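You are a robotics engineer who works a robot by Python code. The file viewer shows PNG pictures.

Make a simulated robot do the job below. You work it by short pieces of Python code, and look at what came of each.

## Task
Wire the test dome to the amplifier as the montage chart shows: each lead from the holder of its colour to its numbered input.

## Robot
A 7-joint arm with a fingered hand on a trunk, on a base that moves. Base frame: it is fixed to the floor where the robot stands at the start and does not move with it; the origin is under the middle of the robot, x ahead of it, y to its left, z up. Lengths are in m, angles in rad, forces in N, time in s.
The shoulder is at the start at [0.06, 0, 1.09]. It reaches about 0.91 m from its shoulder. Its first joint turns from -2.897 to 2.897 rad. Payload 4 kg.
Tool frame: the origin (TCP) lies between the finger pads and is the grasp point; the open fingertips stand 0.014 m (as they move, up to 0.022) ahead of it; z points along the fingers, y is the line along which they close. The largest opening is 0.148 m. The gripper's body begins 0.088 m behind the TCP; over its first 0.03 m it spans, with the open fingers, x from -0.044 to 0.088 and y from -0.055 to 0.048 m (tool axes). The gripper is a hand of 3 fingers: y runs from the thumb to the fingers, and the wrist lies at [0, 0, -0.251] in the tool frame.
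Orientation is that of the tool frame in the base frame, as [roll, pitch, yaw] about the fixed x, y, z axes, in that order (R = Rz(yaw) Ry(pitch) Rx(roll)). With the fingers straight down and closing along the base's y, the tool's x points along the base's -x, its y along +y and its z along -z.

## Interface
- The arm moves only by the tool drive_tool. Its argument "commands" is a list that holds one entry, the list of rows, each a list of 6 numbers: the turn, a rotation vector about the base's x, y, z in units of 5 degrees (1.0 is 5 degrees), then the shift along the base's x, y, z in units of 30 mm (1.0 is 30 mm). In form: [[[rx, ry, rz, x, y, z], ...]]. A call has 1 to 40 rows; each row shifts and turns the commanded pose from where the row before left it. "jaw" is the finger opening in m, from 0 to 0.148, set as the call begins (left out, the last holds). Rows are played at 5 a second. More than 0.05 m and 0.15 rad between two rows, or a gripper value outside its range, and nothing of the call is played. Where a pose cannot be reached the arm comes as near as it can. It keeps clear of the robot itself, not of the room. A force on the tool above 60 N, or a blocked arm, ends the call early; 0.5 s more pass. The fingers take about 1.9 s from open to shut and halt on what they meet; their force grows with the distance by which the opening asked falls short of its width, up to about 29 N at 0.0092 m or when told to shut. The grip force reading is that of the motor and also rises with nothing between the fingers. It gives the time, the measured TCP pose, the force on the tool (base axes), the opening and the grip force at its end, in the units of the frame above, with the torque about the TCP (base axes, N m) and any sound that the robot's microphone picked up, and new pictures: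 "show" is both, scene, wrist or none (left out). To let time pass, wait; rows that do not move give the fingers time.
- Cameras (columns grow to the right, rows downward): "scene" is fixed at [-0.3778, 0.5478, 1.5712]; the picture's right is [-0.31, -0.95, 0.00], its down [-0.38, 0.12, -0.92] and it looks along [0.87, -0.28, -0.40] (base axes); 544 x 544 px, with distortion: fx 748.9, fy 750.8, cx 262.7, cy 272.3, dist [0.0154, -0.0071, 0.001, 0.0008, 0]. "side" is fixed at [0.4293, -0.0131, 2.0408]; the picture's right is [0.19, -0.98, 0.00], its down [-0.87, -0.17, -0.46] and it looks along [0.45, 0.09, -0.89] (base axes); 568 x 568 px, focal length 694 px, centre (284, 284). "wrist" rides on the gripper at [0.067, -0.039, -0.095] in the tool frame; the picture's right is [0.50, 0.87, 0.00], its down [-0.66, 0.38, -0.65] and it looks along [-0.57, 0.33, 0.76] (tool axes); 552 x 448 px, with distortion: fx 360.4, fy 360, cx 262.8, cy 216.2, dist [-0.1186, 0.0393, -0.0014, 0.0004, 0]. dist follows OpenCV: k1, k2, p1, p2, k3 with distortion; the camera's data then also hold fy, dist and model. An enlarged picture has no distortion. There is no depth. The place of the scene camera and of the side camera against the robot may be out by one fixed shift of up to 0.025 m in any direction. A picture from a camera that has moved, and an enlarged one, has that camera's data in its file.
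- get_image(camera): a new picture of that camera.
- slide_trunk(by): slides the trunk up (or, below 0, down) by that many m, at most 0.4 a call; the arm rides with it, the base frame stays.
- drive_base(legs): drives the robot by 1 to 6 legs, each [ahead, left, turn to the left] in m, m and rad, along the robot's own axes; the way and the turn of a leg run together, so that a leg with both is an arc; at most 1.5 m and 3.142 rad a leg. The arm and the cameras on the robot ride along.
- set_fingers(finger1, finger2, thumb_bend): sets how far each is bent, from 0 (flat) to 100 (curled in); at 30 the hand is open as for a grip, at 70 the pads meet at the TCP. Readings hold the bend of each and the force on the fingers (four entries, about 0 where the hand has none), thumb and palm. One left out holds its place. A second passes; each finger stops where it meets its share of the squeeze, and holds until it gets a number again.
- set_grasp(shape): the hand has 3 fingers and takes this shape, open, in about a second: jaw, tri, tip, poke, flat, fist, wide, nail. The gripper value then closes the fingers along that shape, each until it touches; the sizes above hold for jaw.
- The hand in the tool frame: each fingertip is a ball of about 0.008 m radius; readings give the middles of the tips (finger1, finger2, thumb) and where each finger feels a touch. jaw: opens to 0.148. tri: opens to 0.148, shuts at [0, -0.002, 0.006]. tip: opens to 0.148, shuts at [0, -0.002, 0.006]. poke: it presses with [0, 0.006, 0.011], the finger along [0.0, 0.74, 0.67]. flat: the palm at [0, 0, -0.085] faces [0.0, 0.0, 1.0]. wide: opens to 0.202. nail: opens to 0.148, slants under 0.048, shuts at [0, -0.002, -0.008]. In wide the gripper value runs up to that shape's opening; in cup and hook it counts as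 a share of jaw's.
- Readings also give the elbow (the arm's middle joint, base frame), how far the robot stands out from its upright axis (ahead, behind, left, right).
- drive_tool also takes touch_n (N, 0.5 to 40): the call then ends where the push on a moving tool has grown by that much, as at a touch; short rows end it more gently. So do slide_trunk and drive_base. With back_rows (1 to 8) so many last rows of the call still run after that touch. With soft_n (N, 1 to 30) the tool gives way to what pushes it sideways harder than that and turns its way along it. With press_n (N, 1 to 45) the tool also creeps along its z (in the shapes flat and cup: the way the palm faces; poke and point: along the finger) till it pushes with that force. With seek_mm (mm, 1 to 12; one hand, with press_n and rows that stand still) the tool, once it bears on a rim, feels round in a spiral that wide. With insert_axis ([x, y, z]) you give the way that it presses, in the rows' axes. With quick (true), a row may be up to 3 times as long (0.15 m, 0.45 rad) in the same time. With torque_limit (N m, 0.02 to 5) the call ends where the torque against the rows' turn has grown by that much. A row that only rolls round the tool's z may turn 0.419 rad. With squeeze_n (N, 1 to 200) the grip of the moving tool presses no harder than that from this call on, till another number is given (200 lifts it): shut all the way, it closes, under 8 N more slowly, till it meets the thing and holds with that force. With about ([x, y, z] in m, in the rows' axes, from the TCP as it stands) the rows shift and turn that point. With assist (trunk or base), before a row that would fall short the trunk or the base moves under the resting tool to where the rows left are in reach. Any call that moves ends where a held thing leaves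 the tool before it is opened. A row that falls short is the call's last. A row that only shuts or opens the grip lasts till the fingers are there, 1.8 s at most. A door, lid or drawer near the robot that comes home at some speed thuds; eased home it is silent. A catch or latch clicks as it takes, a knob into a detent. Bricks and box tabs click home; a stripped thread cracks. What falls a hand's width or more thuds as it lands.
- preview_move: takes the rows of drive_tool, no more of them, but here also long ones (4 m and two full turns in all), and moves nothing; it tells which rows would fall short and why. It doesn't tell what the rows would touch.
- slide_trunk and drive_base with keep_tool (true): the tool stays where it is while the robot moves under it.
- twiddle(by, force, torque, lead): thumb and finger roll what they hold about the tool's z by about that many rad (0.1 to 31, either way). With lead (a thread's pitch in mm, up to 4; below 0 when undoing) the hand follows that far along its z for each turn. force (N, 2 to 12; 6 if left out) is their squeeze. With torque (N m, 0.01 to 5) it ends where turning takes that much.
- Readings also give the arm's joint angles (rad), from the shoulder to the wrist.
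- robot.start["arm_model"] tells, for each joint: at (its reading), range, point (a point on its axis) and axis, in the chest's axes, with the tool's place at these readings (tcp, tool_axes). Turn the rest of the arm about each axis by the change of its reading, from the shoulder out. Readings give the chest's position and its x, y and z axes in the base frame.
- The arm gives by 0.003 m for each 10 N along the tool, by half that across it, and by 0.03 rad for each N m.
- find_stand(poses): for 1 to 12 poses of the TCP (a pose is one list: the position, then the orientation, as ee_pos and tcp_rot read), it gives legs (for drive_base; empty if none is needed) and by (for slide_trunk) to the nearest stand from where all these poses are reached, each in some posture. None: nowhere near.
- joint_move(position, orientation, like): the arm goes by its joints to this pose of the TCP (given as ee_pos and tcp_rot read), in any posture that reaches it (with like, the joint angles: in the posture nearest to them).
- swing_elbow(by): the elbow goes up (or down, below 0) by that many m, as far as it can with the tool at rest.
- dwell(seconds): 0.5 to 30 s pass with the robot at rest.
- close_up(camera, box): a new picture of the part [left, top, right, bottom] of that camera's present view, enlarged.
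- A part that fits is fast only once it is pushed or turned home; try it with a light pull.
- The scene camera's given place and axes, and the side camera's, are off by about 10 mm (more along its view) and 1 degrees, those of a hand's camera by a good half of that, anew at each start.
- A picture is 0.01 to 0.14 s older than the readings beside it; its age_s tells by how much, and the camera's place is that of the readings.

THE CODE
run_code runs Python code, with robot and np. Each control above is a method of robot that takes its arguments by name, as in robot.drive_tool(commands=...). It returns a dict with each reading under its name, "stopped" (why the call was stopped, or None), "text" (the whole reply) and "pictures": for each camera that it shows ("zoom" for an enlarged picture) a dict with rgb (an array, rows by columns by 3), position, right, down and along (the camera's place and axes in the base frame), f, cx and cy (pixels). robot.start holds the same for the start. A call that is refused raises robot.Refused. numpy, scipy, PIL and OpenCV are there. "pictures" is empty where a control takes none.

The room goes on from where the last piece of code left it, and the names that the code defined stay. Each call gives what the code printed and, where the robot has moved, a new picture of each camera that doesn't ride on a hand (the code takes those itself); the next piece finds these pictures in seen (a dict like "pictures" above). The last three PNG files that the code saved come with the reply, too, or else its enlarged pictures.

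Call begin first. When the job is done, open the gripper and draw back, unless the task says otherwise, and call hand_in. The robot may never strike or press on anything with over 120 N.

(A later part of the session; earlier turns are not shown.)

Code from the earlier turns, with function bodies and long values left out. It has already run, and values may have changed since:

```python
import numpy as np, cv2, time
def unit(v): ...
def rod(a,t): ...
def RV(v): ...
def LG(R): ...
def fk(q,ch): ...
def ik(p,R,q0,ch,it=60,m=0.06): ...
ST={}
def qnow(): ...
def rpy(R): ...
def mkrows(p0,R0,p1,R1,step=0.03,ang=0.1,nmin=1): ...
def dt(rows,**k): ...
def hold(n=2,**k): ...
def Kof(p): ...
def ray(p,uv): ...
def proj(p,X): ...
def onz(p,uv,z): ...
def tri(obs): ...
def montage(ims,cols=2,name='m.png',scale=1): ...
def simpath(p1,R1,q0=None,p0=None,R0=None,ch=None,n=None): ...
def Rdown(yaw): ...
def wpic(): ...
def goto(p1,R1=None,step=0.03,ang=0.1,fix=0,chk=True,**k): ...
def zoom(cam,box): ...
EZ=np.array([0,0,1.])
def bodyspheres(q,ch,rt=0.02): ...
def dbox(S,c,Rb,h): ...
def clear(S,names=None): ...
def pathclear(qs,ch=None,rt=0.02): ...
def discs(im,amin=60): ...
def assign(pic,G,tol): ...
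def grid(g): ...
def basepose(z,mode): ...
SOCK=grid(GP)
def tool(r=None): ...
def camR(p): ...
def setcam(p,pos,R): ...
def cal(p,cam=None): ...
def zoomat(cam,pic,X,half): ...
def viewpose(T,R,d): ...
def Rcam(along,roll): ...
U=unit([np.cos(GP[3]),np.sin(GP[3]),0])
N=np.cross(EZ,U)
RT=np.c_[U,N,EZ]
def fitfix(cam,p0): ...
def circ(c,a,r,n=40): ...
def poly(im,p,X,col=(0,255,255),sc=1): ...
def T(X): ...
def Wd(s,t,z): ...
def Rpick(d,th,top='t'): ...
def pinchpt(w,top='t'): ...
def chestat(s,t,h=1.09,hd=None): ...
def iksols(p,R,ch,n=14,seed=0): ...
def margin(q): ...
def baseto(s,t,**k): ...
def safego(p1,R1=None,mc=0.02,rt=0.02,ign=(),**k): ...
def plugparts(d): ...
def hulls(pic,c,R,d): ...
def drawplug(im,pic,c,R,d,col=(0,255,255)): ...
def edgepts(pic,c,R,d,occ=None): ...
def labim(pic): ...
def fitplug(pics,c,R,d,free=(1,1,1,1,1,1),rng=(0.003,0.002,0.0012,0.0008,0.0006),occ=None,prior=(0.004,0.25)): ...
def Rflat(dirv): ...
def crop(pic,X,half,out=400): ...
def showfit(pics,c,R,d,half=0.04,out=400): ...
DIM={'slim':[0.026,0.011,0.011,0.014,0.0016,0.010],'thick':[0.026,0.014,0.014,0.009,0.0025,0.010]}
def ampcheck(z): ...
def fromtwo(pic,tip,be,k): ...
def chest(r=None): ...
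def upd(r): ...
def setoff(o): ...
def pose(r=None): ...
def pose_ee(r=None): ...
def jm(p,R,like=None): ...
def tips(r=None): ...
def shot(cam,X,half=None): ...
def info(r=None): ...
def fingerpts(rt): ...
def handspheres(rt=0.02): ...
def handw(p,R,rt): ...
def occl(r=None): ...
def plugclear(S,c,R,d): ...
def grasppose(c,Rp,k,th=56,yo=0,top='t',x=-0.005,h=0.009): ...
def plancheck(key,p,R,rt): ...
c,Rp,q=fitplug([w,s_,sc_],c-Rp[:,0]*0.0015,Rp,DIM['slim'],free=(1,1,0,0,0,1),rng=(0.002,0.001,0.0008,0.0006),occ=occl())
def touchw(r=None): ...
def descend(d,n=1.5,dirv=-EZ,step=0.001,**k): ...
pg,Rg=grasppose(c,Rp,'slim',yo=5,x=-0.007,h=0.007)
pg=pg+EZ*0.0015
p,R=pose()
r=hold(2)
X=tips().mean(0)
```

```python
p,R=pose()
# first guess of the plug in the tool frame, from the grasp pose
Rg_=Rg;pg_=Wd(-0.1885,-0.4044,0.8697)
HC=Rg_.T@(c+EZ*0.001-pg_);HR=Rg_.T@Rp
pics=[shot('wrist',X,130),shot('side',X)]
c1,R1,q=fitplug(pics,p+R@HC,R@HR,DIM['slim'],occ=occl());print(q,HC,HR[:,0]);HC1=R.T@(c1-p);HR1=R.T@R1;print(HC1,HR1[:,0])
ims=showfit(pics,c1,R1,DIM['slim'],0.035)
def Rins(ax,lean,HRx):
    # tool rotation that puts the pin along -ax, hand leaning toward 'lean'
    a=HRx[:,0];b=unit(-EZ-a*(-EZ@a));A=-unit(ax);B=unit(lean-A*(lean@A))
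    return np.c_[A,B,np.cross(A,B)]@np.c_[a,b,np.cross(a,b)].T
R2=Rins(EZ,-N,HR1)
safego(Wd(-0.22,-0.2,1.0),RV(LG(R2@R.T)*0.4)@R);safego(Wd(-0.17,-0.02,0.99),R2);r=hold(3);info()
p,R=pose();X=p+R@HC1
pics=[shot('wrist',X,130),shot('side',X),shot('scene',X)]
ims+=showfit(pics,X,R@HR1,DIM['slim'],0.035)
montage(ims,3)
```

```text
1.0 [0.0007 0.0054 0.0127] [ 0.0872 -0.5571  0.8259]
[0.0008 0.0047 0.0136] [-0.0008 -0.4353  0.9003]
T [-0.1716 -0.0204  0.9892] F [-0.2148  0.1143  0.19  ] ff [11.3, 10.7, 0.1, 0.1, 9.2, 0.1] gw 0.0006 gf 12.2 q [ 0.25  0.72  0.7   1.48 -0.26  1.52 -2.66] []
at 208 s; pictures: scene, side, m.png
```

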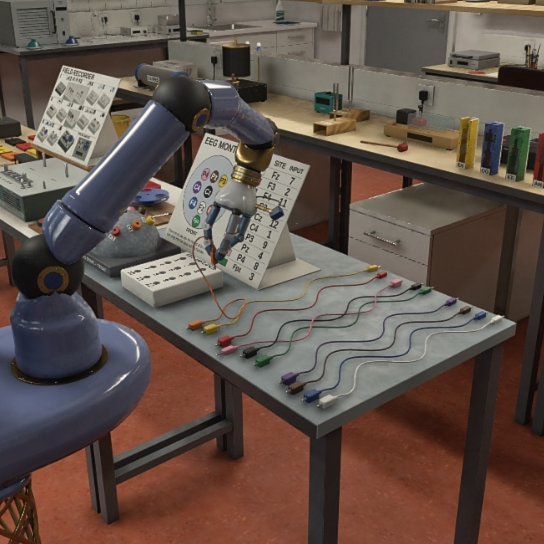

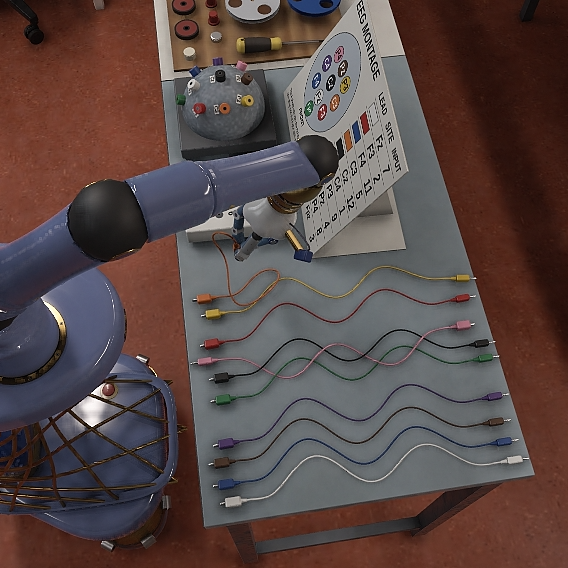

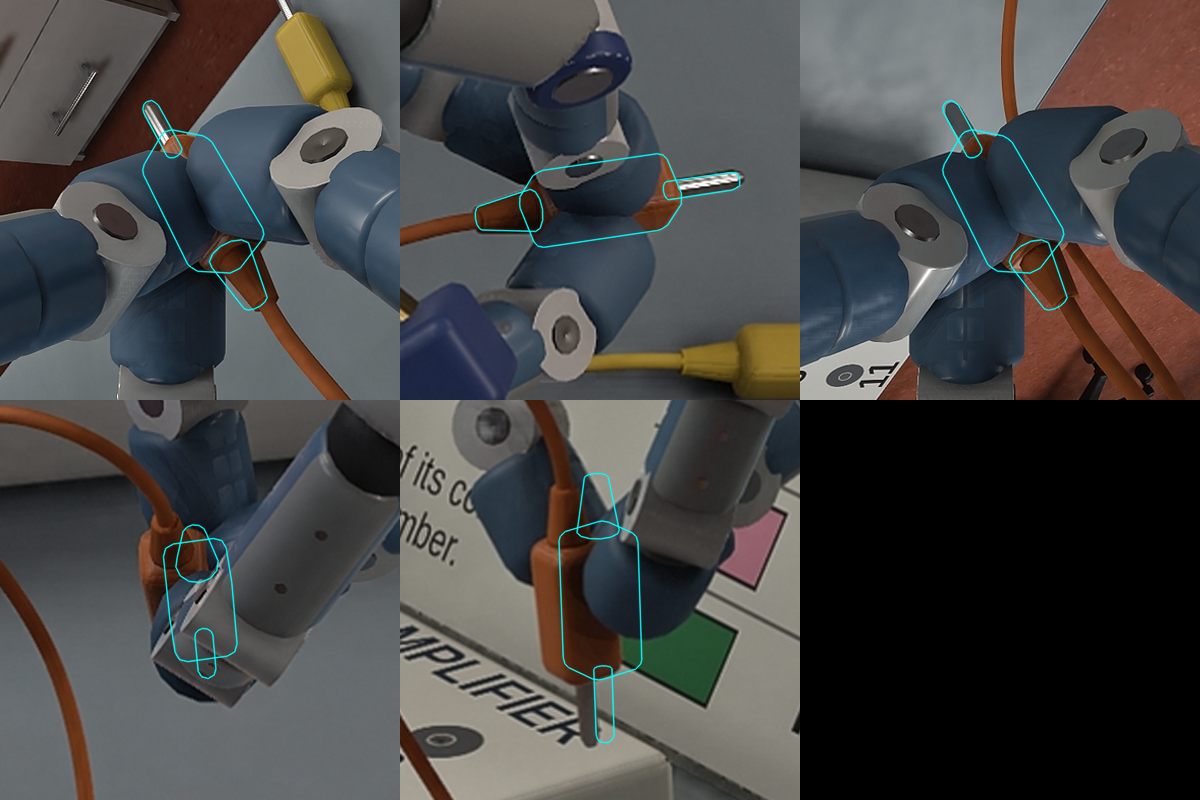

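```python
lib=r'''
def Rfrom(x,yhint):
    x=unit(x);y=unit(yhint-x*(x@yhint));return np.c_[x,y,np.cross(x,y)]
def fromends(tp,be,k,yhint):
    d=DIM[k];R=Rfrom(tp-be,yhint);return (tp+be)/2-R[:,0]*(d[3]-d[5])/2,R
def pintip(c,R,k): return c+R[:,0]*(DIM[k][0]/2+DIM[k][3])
'''
open('lib4.py','a').write(lib);exec(lib)
cr=[crop(p_,X,0.035) for p_ in pics]
tp,e1=tri([(cr[0],(150,101)),(cr[2],(189,346))]);be,e2=tri([(cr[0],(257,306)),(cr[1],(163,125)),(cr[2],(160,87))]);print(e1,e2,np.linalg.norm(tp-be))
c1,R1=fromends(tp,be,'slim',(R@HR1)[:,1])
c1,R1,q=fitplug(pics,c1,R1,DIM['slim'],occ=occl(),rng=(0.0015,0.001,0.0008,0.0006))
HC=R.T@(c1-p);HR=R.T@R1;print(q,HC,HR,RT.T@R1[:,0],R.T@(pintip(c1,R1,'slim')-p),R.T@(tp-p))
montage(showfit(pics,c1,R1,DIM['slim'],0.035),3)
```

```text
[0.0009, 0.0009] [0.0003, 0.0002, 0.0003] 0.049272147643171345
0.8865979381443299 [-0.0015  0.0076  0.0158] [[ 0.0582 -0.9983  0.0025]
 [-0.4716 -0.0297 -0.8813]
 [ 0.8799  0.0501 -0.4725]] [-0.0631 -0.0381 -0.9973] [ 0.     -0.0051  0.0396] [-0.0003 -0.0058  0.0399]
at 208 s; pictures: m.png
```

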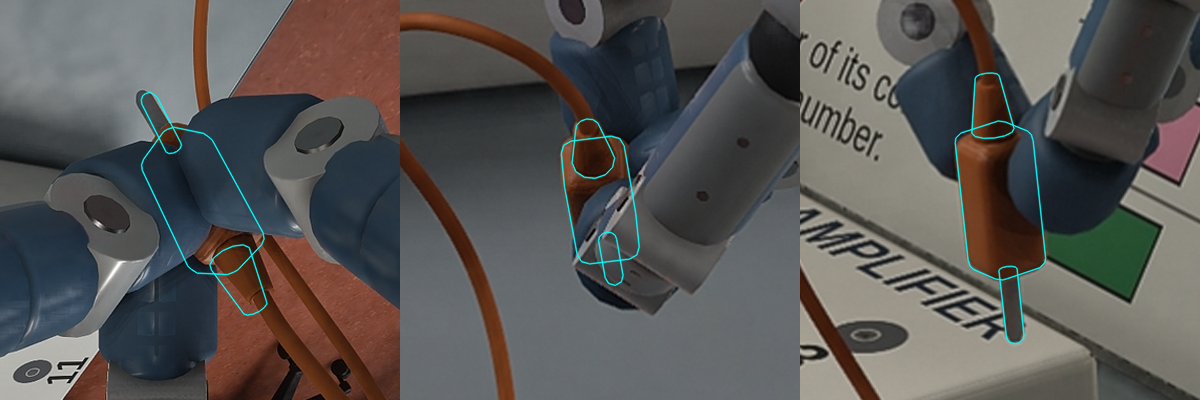

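```python
H=dict(c=HC,R=HR,k='slim')
def held(r=None):
    p,R=tool(r);return p+R@H['c'],R@H['R']
def tipT(): return pintip(H['c'],H['R'],H['k'])
def tipgo(X,R=None,safe=None,**k):
    R=pose()[1] if R is None else R
    return safego(X-R@tipT(),R,mc=safe,**k) if safe is not None else goto(X-R@tipT(),R,**k)
def mark(im,pic,X,col=(255,0,255),r=3):
    u=proj(pic,X)[0];cv2.circle(im,tuple(np.round(u*16).astype(int)),r*16,col,1,cv2.LINE_AA,4)
def look(tgt=None,cams=('wrist','scene','side'),half=0.035,out=400,draw=True):
    c,R=held();X=c+R[:,0]*0.008;pics=[shot(cm,X) for cm in cams];cr=[crop(p,X,half,out) for p in pics];ims=[]
    for o in cr:
        im=o['rgb'].copy()
        if draw:drawplug(im,o,c,R,DIM[H['k']])
        if tgt is not None:mark(im,o,tgt)
        ims.append(im)
    return pics,cr,ims
R2=Rins(EZ,-N,H['R']);tg=SOCK[4]
tipgo(tg+EZ*0.04,R2,safe=0.015);tipgo(tg+EZ*0.006,R2,fix=2,step=0.01);r=hold(3);info()
print(T(pintip(*held(),'slim'))-T(tg),RT.T@held()[1][:,0])
pics,cr,ims=look(tg,out=500);montage(ims,3)
```

```text
T [ 0.0006 -0.0333  0.9385] F [0.0728 0.0283 0.33  ] ff [10.9, 11.0, 0.0, 0.0, 0.1, 0.0] gw 0.001 gf 11.5 q [-0.14  1.03  0.7   1.08 -0.29  1.59 -2.52] []
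[0.0009 0.001  0.0054] [-0.006  -0.0004 -1.    ]
at 213 s; pictures: scene, side, m.png
```

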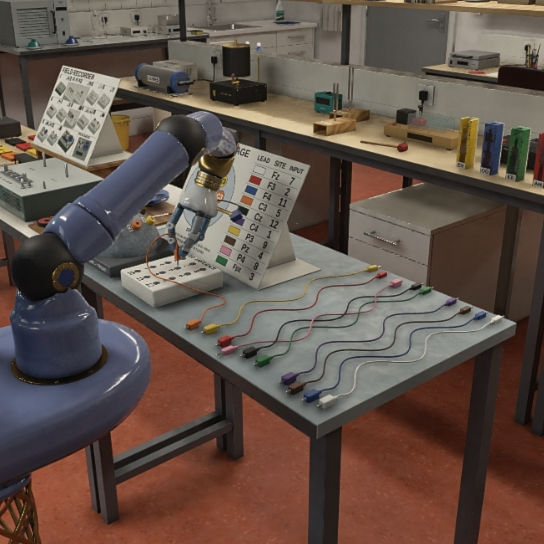

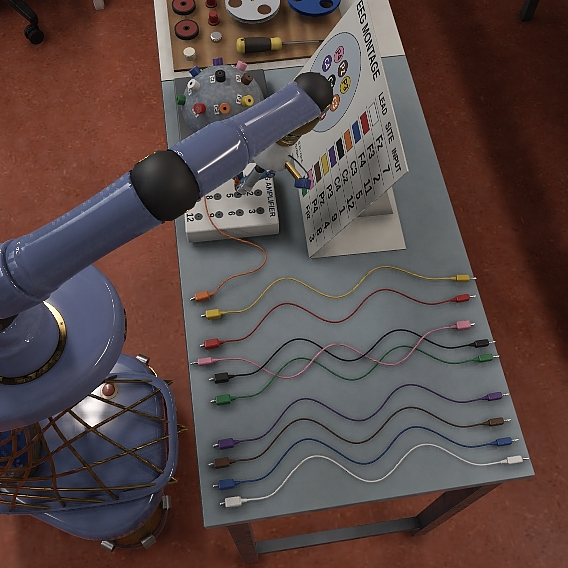

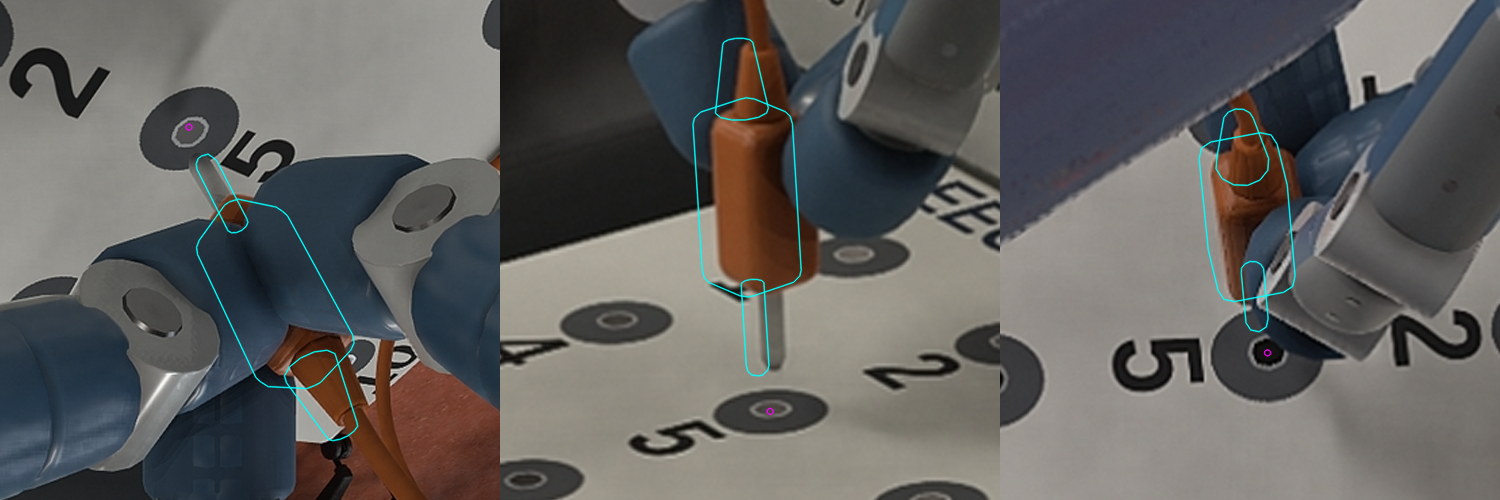

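```python
def shiftcam(pic,X,uv):
    d=np.array(uv)-proj(pic,X)[0];o=dict(pic);o['cx']=pic['cx']+d[0];o['cy']=pic['cy']+d[1];return o
cs=[shiftcam(cr[0],tg,(190,131)),shiftcam(cr[1],tg,(271,409)),cr[2]]
tp,e1=tri([(cs[0],(199,155)),(cs[1],(275,370))]);be,e2=tri([(cs[0],(352,412)),(cs[1],(256,47)),(cs[2],(243,118))]);print(e1,e2,np.linalg.norm(tp-be),T(tp)-T(tg),RT.T@unit(tp-be))
c1,R1=fromends(tp,be,'slim',held()[1][:,1])
c1,R1,q=fitplug(cs,c1,R1,DIM['slim'],occ=occl(),rng=(0.001,0.0008,0.0006))
p,R=pose();print(q,R.T@(c1-p),R.T@R1[:,0],RT.T@R1[:,0],T(pintip(c1,R1,'slim'))-T(tg));print(ST['r']['fingertips'],ST['r'].get('touch'),ST['r']['bend'])
montage(showfit(cs,c1,R1,DIM['slim'],0.035,500),3)
```

```text
[0.0, 0.0] [0.0016, 0.0007, 0.002] 0.04934288594891893 [-0.0001 -0.0009  0.0057] [ 0.0106 -0.0216 -0.9997]
0.970873786407767 [0.0003 0.0064 0.0149] [ 0.0209 -0.4888  0.8721] [ 0.0331 -0.0152 -0.9993] [ 0.0004 -0.0011  0.0055]
[[0.0115, 0.0056, 0.0056], [-0.0108, 0.0066, 0.005], [-0.0002, -0.0002, 0.0047]] [[0.0059, 0.0049, 0.0064], [-0.0055, 0.0057, 0.0055], None] [68.0, 68.0, 70.0]
at 213 s; pictures: m.png
```

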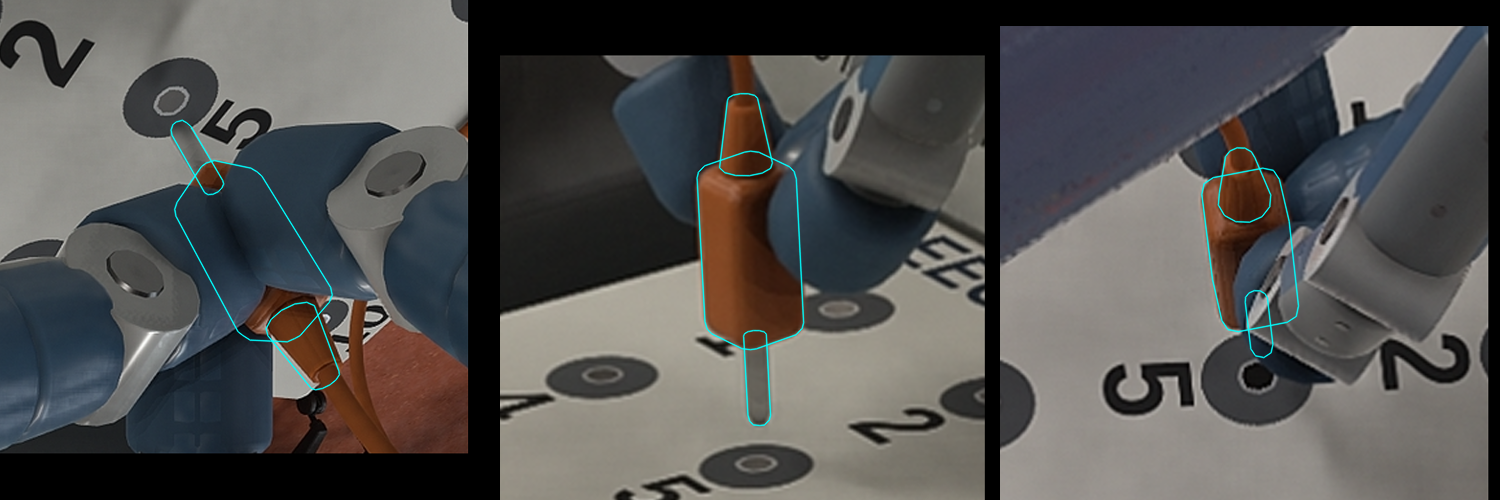

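```python
H['c']=R.T@(c1-p);H['R']=R.T@R1
def rel(tg,ax=EZ):
    c,R=held();d=pintip(c,R,H['k'])-tg;return (RT.T@d*1000).round(1),round(float(d@ax)*1000,1),round(float(np.degrees(np.arccos(-R[:,0]@ax))),1)
tipgo(tg+EZ*0.003,fix=2);print(rel(tg))
r=descend(0.008,3);print(r['stopped']);r=hold(2);info();print(rel(tg))
pics,cr,ims=look(tg,out=500);montage(ims,3)
```

```text
(array([-0.5, -0.6,  2.5]), 2.5, 2.1)
None
T [-0.0017 -0.0324  0.9297] F [0.1362 0.0914 1.59  ] ff [11.4, 11.8, 0.0, 0.0, 0.0, 0.0] gw 0.001 gf 11.8 q [-0.14  1.04  0.7   1.1  -0.3   1.57 -2.52] []
(array([-1.9, -0.2, -3.3]), -3.3, 2.1)
at 217 s; pictures: scene, side, m.png
```

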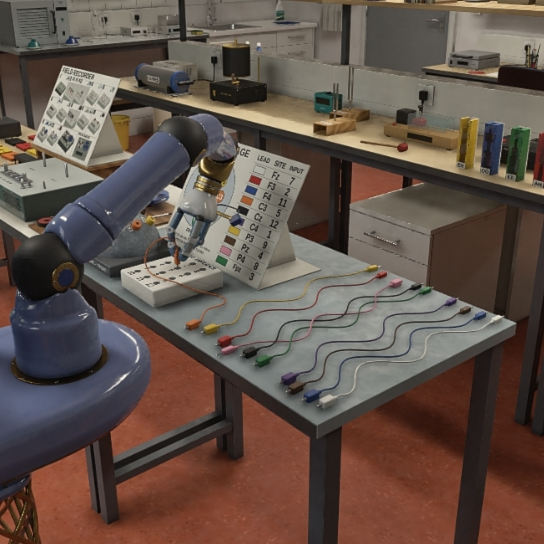

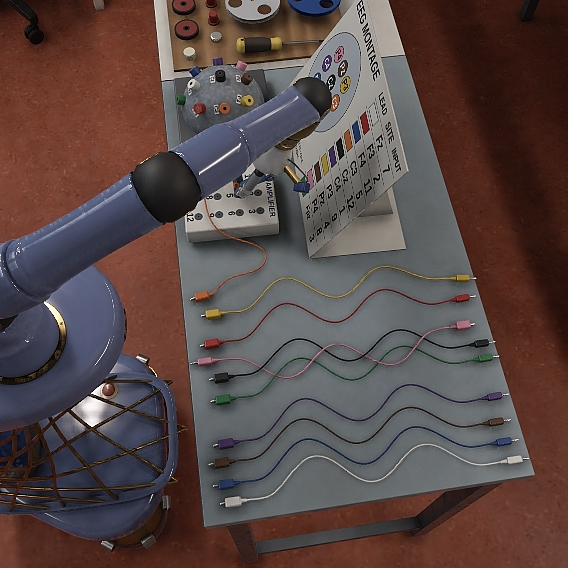

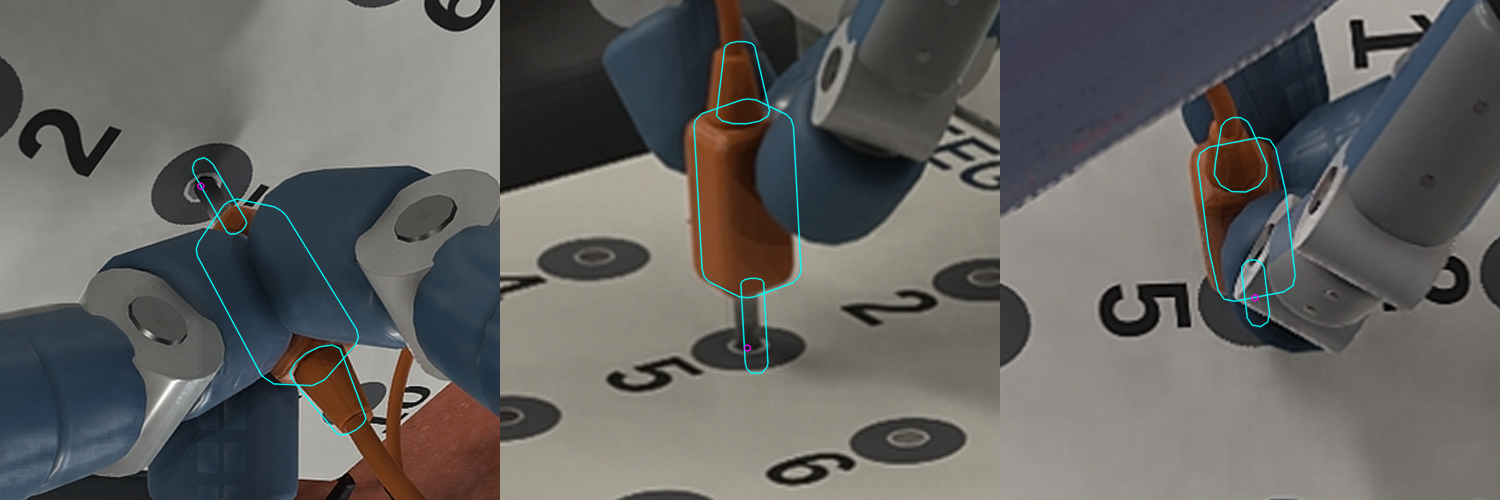

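```python
def sounds(r): return [l for l in r['text'].split('\n') if any(k in l.lower() for k in('sound','heard','click','thud','snap','microphone','crack'))]
for i in range(4):
    r=descend(0.0035,8);print(r['stopped'],sounds(r));info();print(rel(tg),r.get('touch'))
    if r['stopped']:break
r=hold(2);info();print(rel(tg),sounds(r))
pics,cr,ims=look(tg,out=500);montage(ims,3)
```

```text
None []
T [-0.001  -0.0319  0.9249] F [ 1.0104 -0.761   2.    ] ff [0.0, 0.0, 0.1, 0.1, 0.0, 0.0] gw 0.0001 gf 12.3 q [-0.14  1.05  0.7   1.1  -0.3   1.56 -2.53] []
(array([-1.2,  0.3, -8.1]), -8.1, 2.1) None
None []
T [-0.0011 -0.0324  0.9219] F [ 1.7383 -0.4779  2.6   ] ff [0.0, 0.1, 0.1, 0.0, 0.0, 0.0] gw 0.0001 gf 11.8 q [-0.14  1.05  0.7   1.1  -0.3   1.56 -2.53] []
(array([ -1.3,  -0.1, -11.1]), -11.1, 2.1) None
None []
T [-0.0006 -0.0321  0.9172] F [-0.4799 -2.687   2.3   ] ff [0.0, 0.1, 0.0, 0.1, 0.0, 0.0] gw 0.0001 gf 11.2 q [-0.14  1.06  0.7   1.1  -0.3   1.55 -2.53] []
(array([ -0.8,   0.1, -15.8]), -15.8, 2.1) None
None []
T [-0.0005 -0.0329  0.9135] F [-0.4467 -1.9597  0.9   ] ff [0.0, 0.0, 0.0, 0.1, 0.1, 0.1] gw 0.0001 gf 4.7 q [-0.14  1.06  0.7   1.1  -0.3   1.54 -2.53] []
(array([ -0.7,  -0.7, -19.5]), -19.5, 2.2) None
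T [-0.0005 -0.0329  0.9136] F [ 0.2819 -1.2971  0.69  ] ff [0.0, 1.4, 0.0, 0.1, 0.0, 0.0] gw 0.0001 gf 4.5 q [-0.14  1.06  0.7   1.1  -0.3   1.54 -2.53] []
(array([ -0.7,  -0.6, -19.4]), -19.4, 2.2) []
at 224 s; pictures: scene, side, m.png
```

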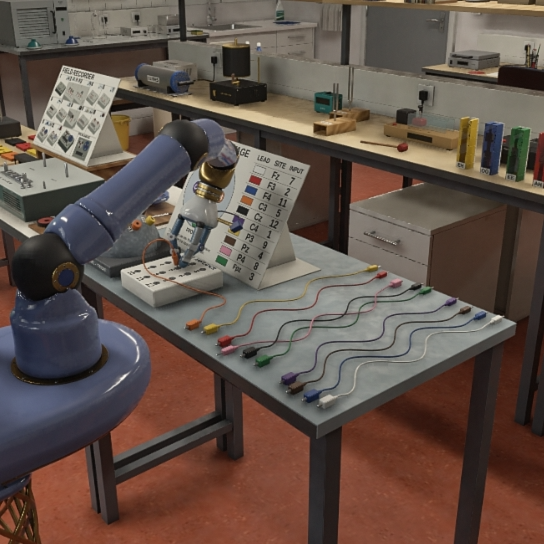

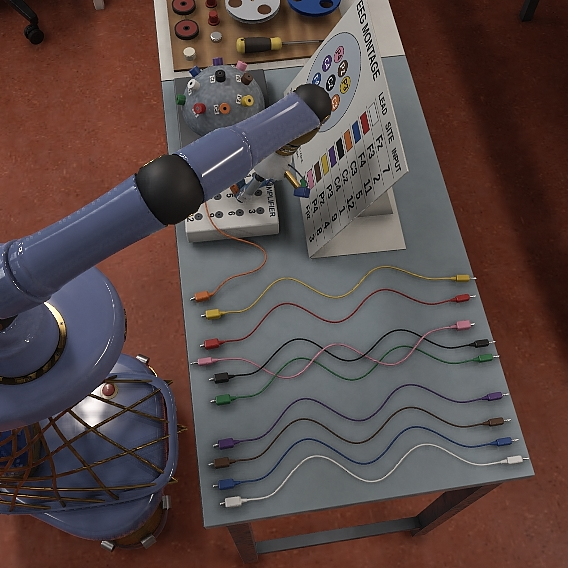

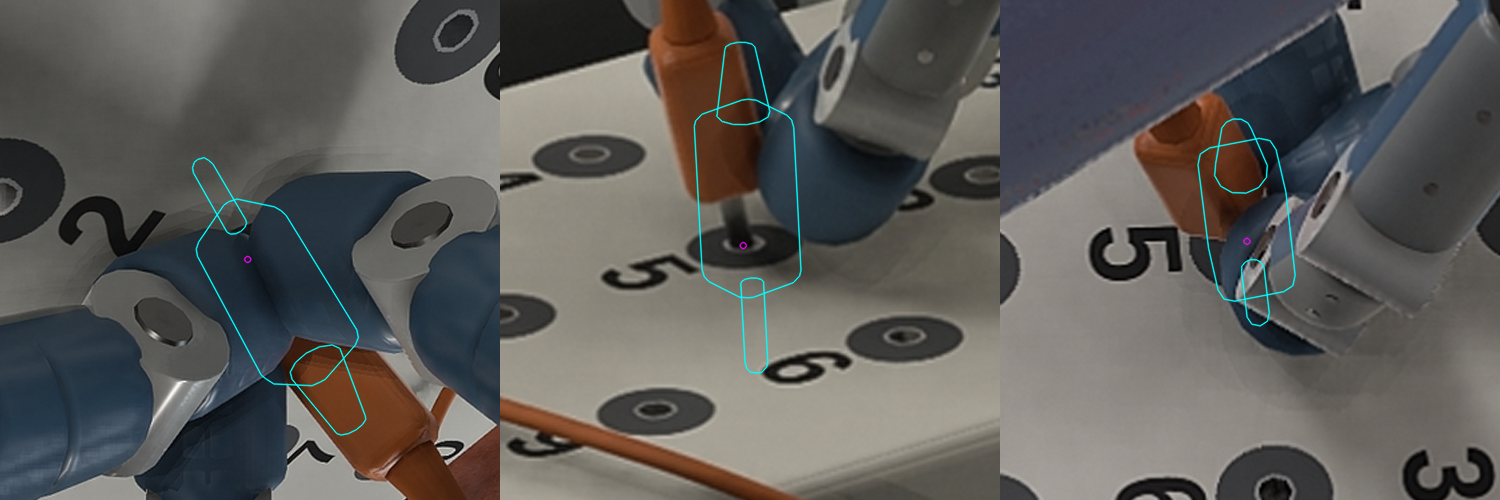

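```python
print(ST['r']['fingertips'],ST['r']['bend'])
r=hold(3,jaw=0.012);r=hold(3,jaw=0.024);info()
p,R=pose();goto(p+EZ*0.012,R,step=0.003);info()
X=tg+EZ*0.018
pics=[shot(cm,X) for cm in ('wrist','scene','side')];cr=[crop(p_,X,0.035,500) for p_ in pics];montage(cr,3)
```

```text
[[0.0107, 0.0052, 0.0067], [-0.0079, 0.001, 0.0031], [0.0005, 0.0014, 0.0043]] [68.0, 71.0, 70.0]
T [-0.0012 -0.0309  0.9176] F [-0.3528  2.2175  6.17  ] ff [0.0, 0.1, 0.0, 0.0, 7.7, 0.0] gw 0.0278 gf 0.1 q [-0.14  1.06  0.7   1.1  -0.3   1.55 -2.53] []
T [-0.0012 -0.0305  0.9251] F [ 0.6019  0.5364 -0.8   ] ff [0.0, 0.1, 0.0, 0.0, 0.0, 0.0] gw 0.0255 gf 0.0 q [-0.14  1.04  0.7   1.1  -0.3   1.56 -2.52] []
at 228 s; pictures: scene, side, m.png
```

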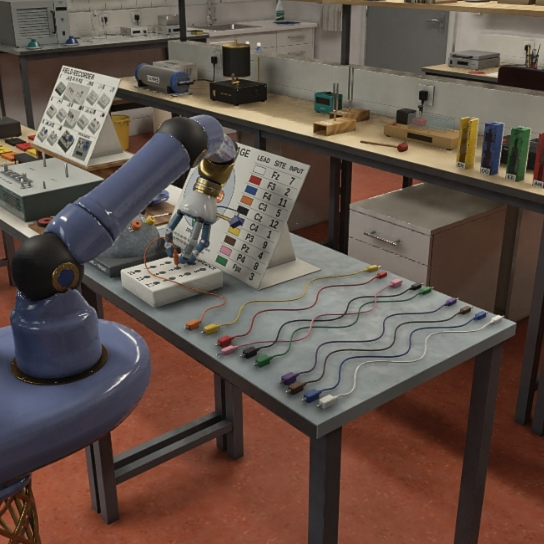

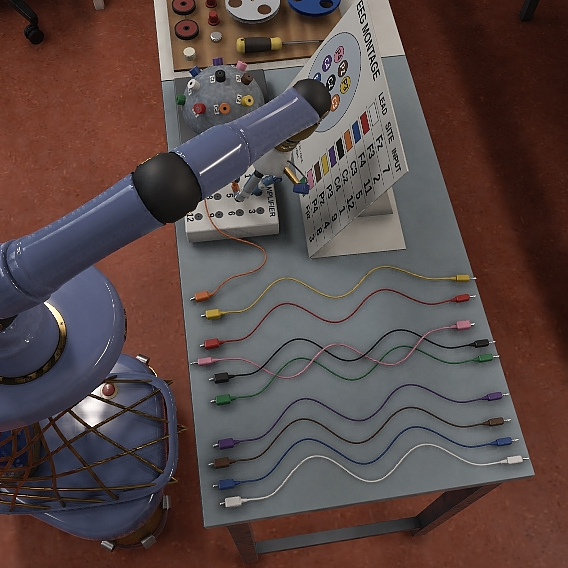

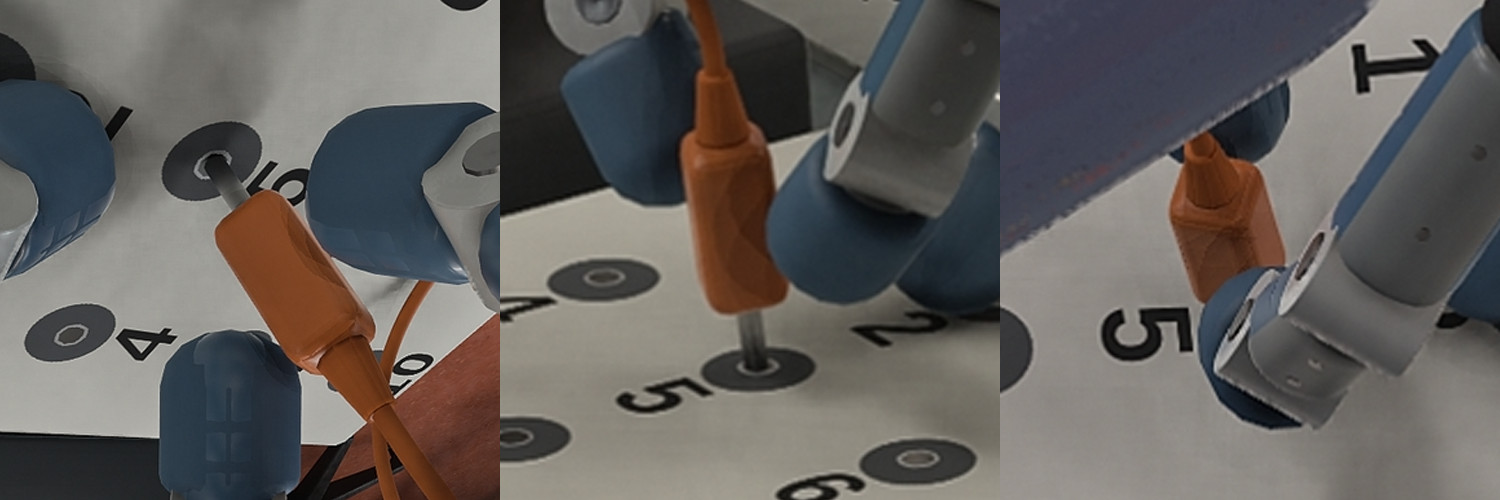

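```python
be,e2=tri([(cr[0],(380,408)),(cr[1],(212,72)),(cr[2],(201,150))]);print(e2,T(be)-T(tg))
ax=unit(be-tg);c1,R1=fromends(be-ax*0.05,be,'slim',rod(EZ,-0.4)@held()[1][:,1])
best=None
for a in [-0.6,-0.3,0,0.3,0.6]:
    f=fitplug(cr,c1,R1@RV([a,0,0]),DIM['slim'],occ=occl(),rng=(0.001,0.0008,0.0006))
    if best is None or f[2]>best[2]:best=f
c1,R1,q=best;print(q,RT.T@R1,T(pintip(c1,R1,'slim'))-T(tg))
ims=showfit(cr,c1,R1,DIM['slim'],0.035,400)
p,R=pose();hold(3,jaw=0.03)
zz=unit(-EZ+R1[:,0]);yy=unit(R[:,1]-zz*(zz@R[:,1]));R3=np.c_[np.cross(yy,zz),yy,zz]
p3=c1-R1[:,0]*0.004-zz*0.006
goto(p3,R3,step=0.003,ang=0.05,fix=1);r=hold(2);info()
X=tg+EZ*0.018
pics=[shot(cm,X) for cm in ('wrist','scene','side')];cr=[crop(p_,X,0.035,400) for p_ in pics];montage(ims+cr,3)
```

```text
[0.0004, 0.0003, 0.0003] [-0.0027  0.0058  0.0469]
0.9489795918367347 [[ 0.0149  0.9308 -0.3651]
 [-0.1003 -0.3619 -0.9268]
 [-0.9948  0.0504  0.088 ]] [-0.0008  0.0004 -0.0025]
T [-0.0009 -0.0174  0.9289] F [ 0.4045 -0.1463 -0.07  ] ff [0.0, 0.0, 0.1, 0.0, 0.0, 0.0] gw 0.0309 gf 0.0 q [-0.13  0.63  0.66  1.74 -0.52  0.9  -2.27] []
at 233 s; pictures: scene, side, m.png
```

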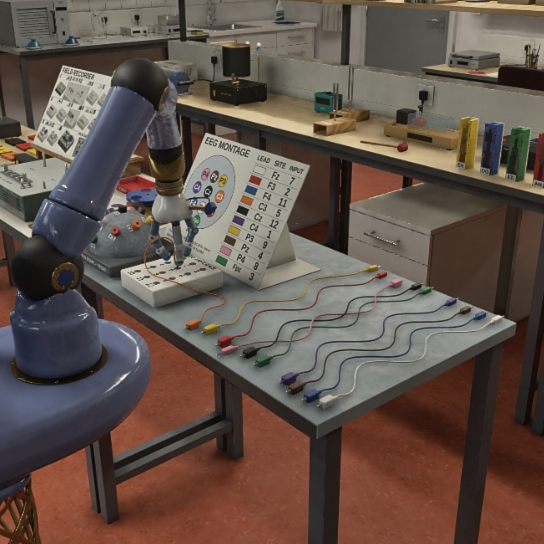

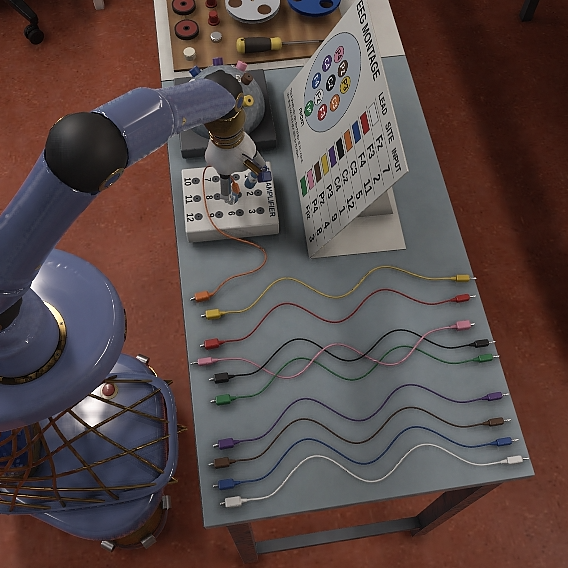

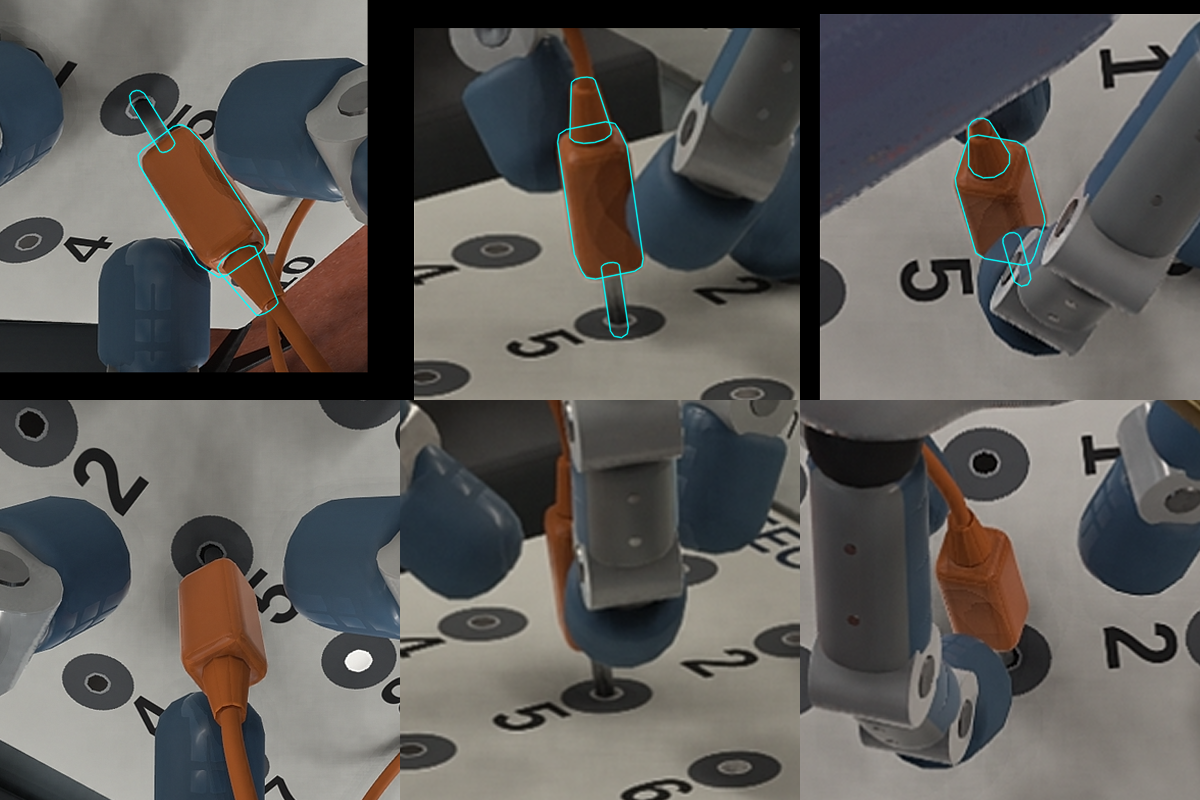

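```python
r=hold(8,jaw=0.0,squeeze_n=20);info();print(r['fingertips'],r['bend'],r.get('touch'))
pics=[shot(cm,X) for cm in ('wrist','scene','side')];cr=[crop(p_,X,0.035,400) for p_ in pics];montage(cr,3)
```

```text
T [-0.001  -0.0174  0.9289] F [ 0.1168 -0.1236  0.08  ] ff [19.1, 17.0, 0.0, 0.1, 14.5, 0.0] gw 0.0122 gf 20.4 q [-0.13  0.63  0.66  1.74 -0.52  0.9  -2.27] []
[[0.0111, 0.0044, 0.0045], [-0.0118, 0.0074, 0.0048], [0.0007, -0.01, 0.0037]] [69.0, 68.0, 67.0] [[0.006, 0.0043, 0.004], [-0.006, 0.0059, 0.0055], [-0.0005, -0.0049, 0.0044]]
at 235 s; pictures: scene, side, m.png
```

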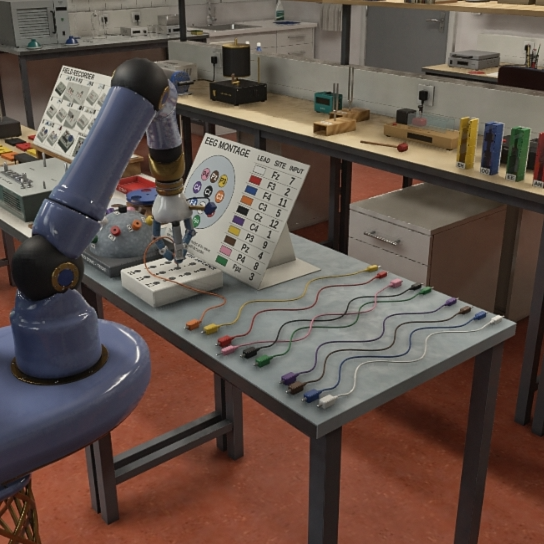

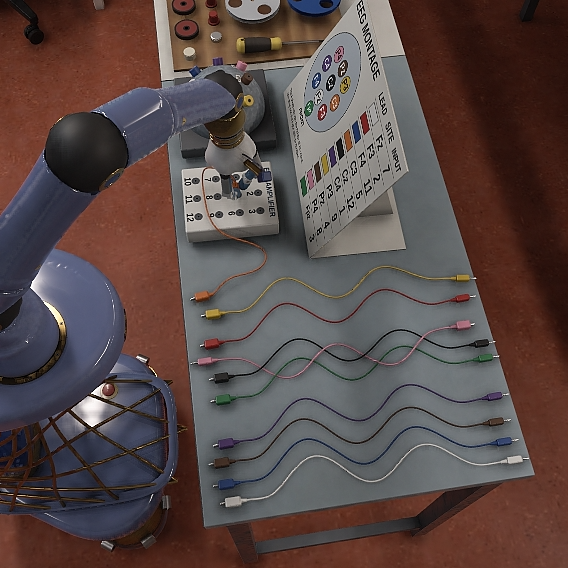

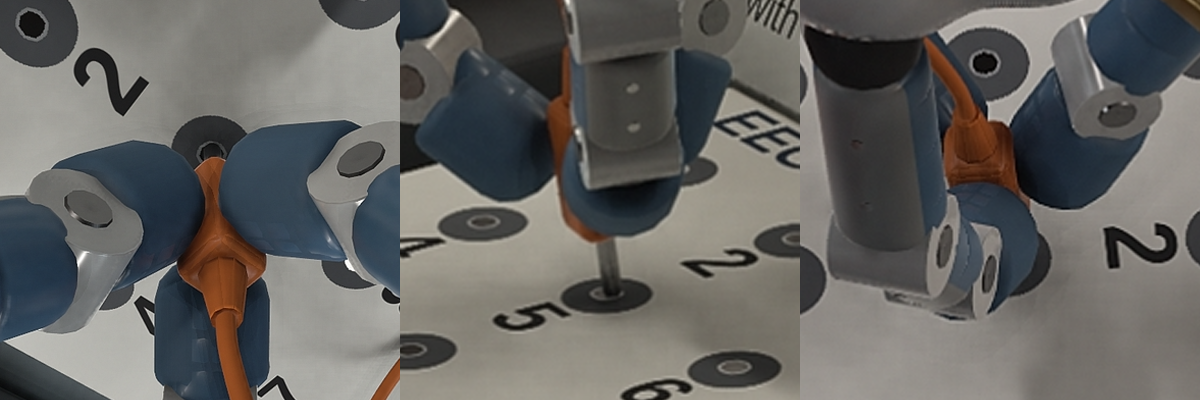

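```python
p,R=pose();yy=unit([R[0,1],R[1,1],0]);R3=np.c_[np.cross(yy,-EZ),yy,-EZ]
goto(np.r_[tg[:2],p[2]-0.0005]-yy*0.0005,R3,step=0.001,ang=0.02);r=hold(2);info()
for i in range(5):
    r=descend(0.003,12);print(r['stopped'],sounds(r));info();print(r.get('touch'))
    if r['stopped'] or r['wrist_force'][2]>12:break
r=hold(2);info();print(sounds(r))
X=tg+EZ*0.012
pics=[shot(cm,X) for cm in ('wrist','scene','side')];cr=[crop(p_,X,0.035,400) for p_ in pics];montage(cr,3)
```

```text
T [-0.0012 -0.0215  0.9283] F [0.2601 0.3663 0.43  ] ff [15.7, 0.0, 0.0, 0.1, 0.0, 0.1] gw 0.0091 gf 19.8 q [-0.12  0.67  0.67  1.69 -0.49  0.96 -2.31] []
None []
T [-0.0007 -0.021   0.9253] F [-0.0636 -0.1896  0.1   ] ff [15.1, 0.0, 0.0, 0.0, 0.0, 0.0] gw 0.0075 gf 19.8 q [-0.12  0.67  0.67  1.69 -0.49  0.96 -2.31] []
[[-0.0031, 0.008, 0.0006], None, None]
None []
T [ 0.001  -0.0208  0.9258] F [-1.0792 -1.9584  5.7   ] ff [15.7, 0.1, 0.0, 0.1, 0.1, 0.0] gw 0.0073 gf 19.6 q [-0.12  0.67  0.67  1.69 -0.49  0.95 -2.31] []
[[-0.003, 0.0063, 0.001], None, None]
None []
T [-0.0004 -0.0223  0.9245] F [-4.3337 -0.6552 12.6   ] ff [16.5, 0.1, 0.0, 0.0, 0.0, 0.0] gw 0.0067 gf 19.7 q [-0.12  0.68  0.66  1.69 -0.5   0.94 -2.31] []
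[[-0.0028, 0.0067, 0.001], None, None]
T [-0.0008 -0.0219  0.9245] F [-4.1048 -0.0675 12.54  ] ff [16.9, 0.1, 0.0, 0.0, 0.1, 0.0] gw 0.0066 gf 20.0 q [-0.12  0.68  0.66  1.69 -0.5   0.95 -2.31] []
[]
at 242 s; pictures: scene, side, m.png
```

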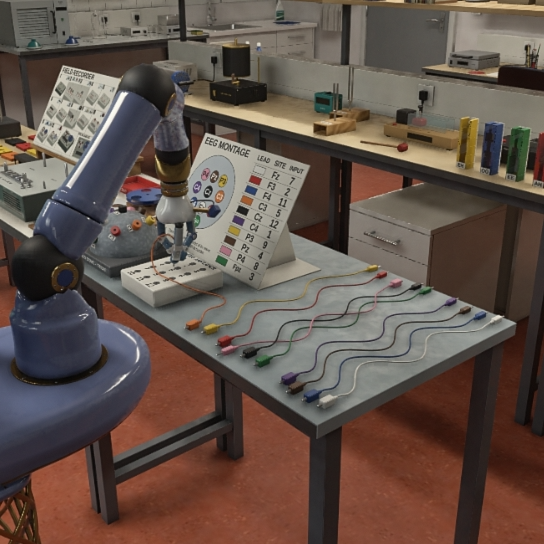

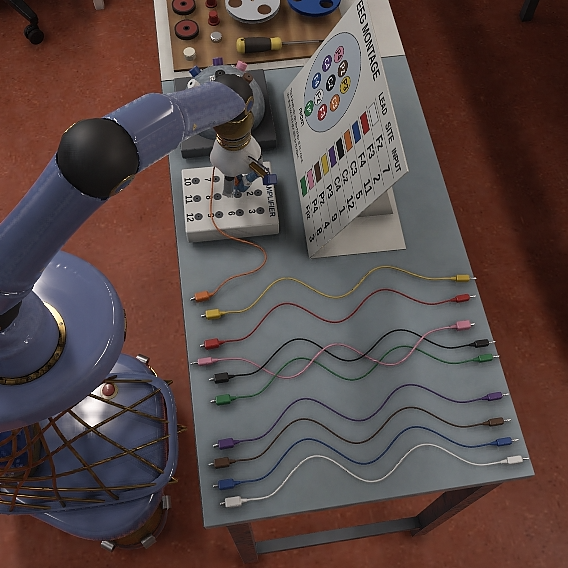

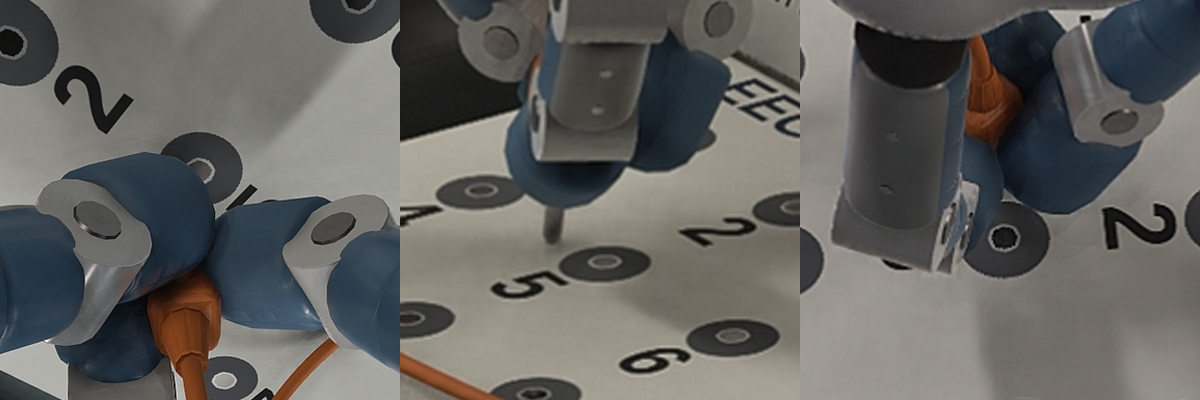

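```python
print(ST['r']['fingertips'],ST['r']['bend'])
p,R=pose();goto(p+EZ*0.006,R,step=0.002);r=hold(2);info();print(r['fingertips'],r['bend'],r.get('touch'))
X=tg+EZ*0.02
pics=[shot(cm,X) for cm in ('wrist','scene','side')];cr=[crop(p_,X,0.035,500) for p_ in pics];montage(cr,3)
```

```text
[[-0.0007, 0.0115, 0.0026], [-0.0085, -0.0088, -0.0007], [-0.0003, -0.0051, 0.0032]] [72.0, 74.0, 69.0]
T [ 0.0001 -0.0213  0.9254] F [-0.0599  0.0729  0.51  ] ff [15.9, 0.0, 0.0, 0.1, 0.0, 0.0] gw 0.006 gf 20.4 q [-0.12  0.67  0.67  1.69 -0.49  0.95 -2.31] []
[[-0.0007, 0.0115, 0.0026], [-0.0079, -0.01, 0.0001], [-0.0003, -0.0051, 0.0032]] [72.0, 74.0, 69.0] [[-0.0033, 0.0063, 0.0007], None, None]
at 243 s; pictures: scene, side, m.png
```

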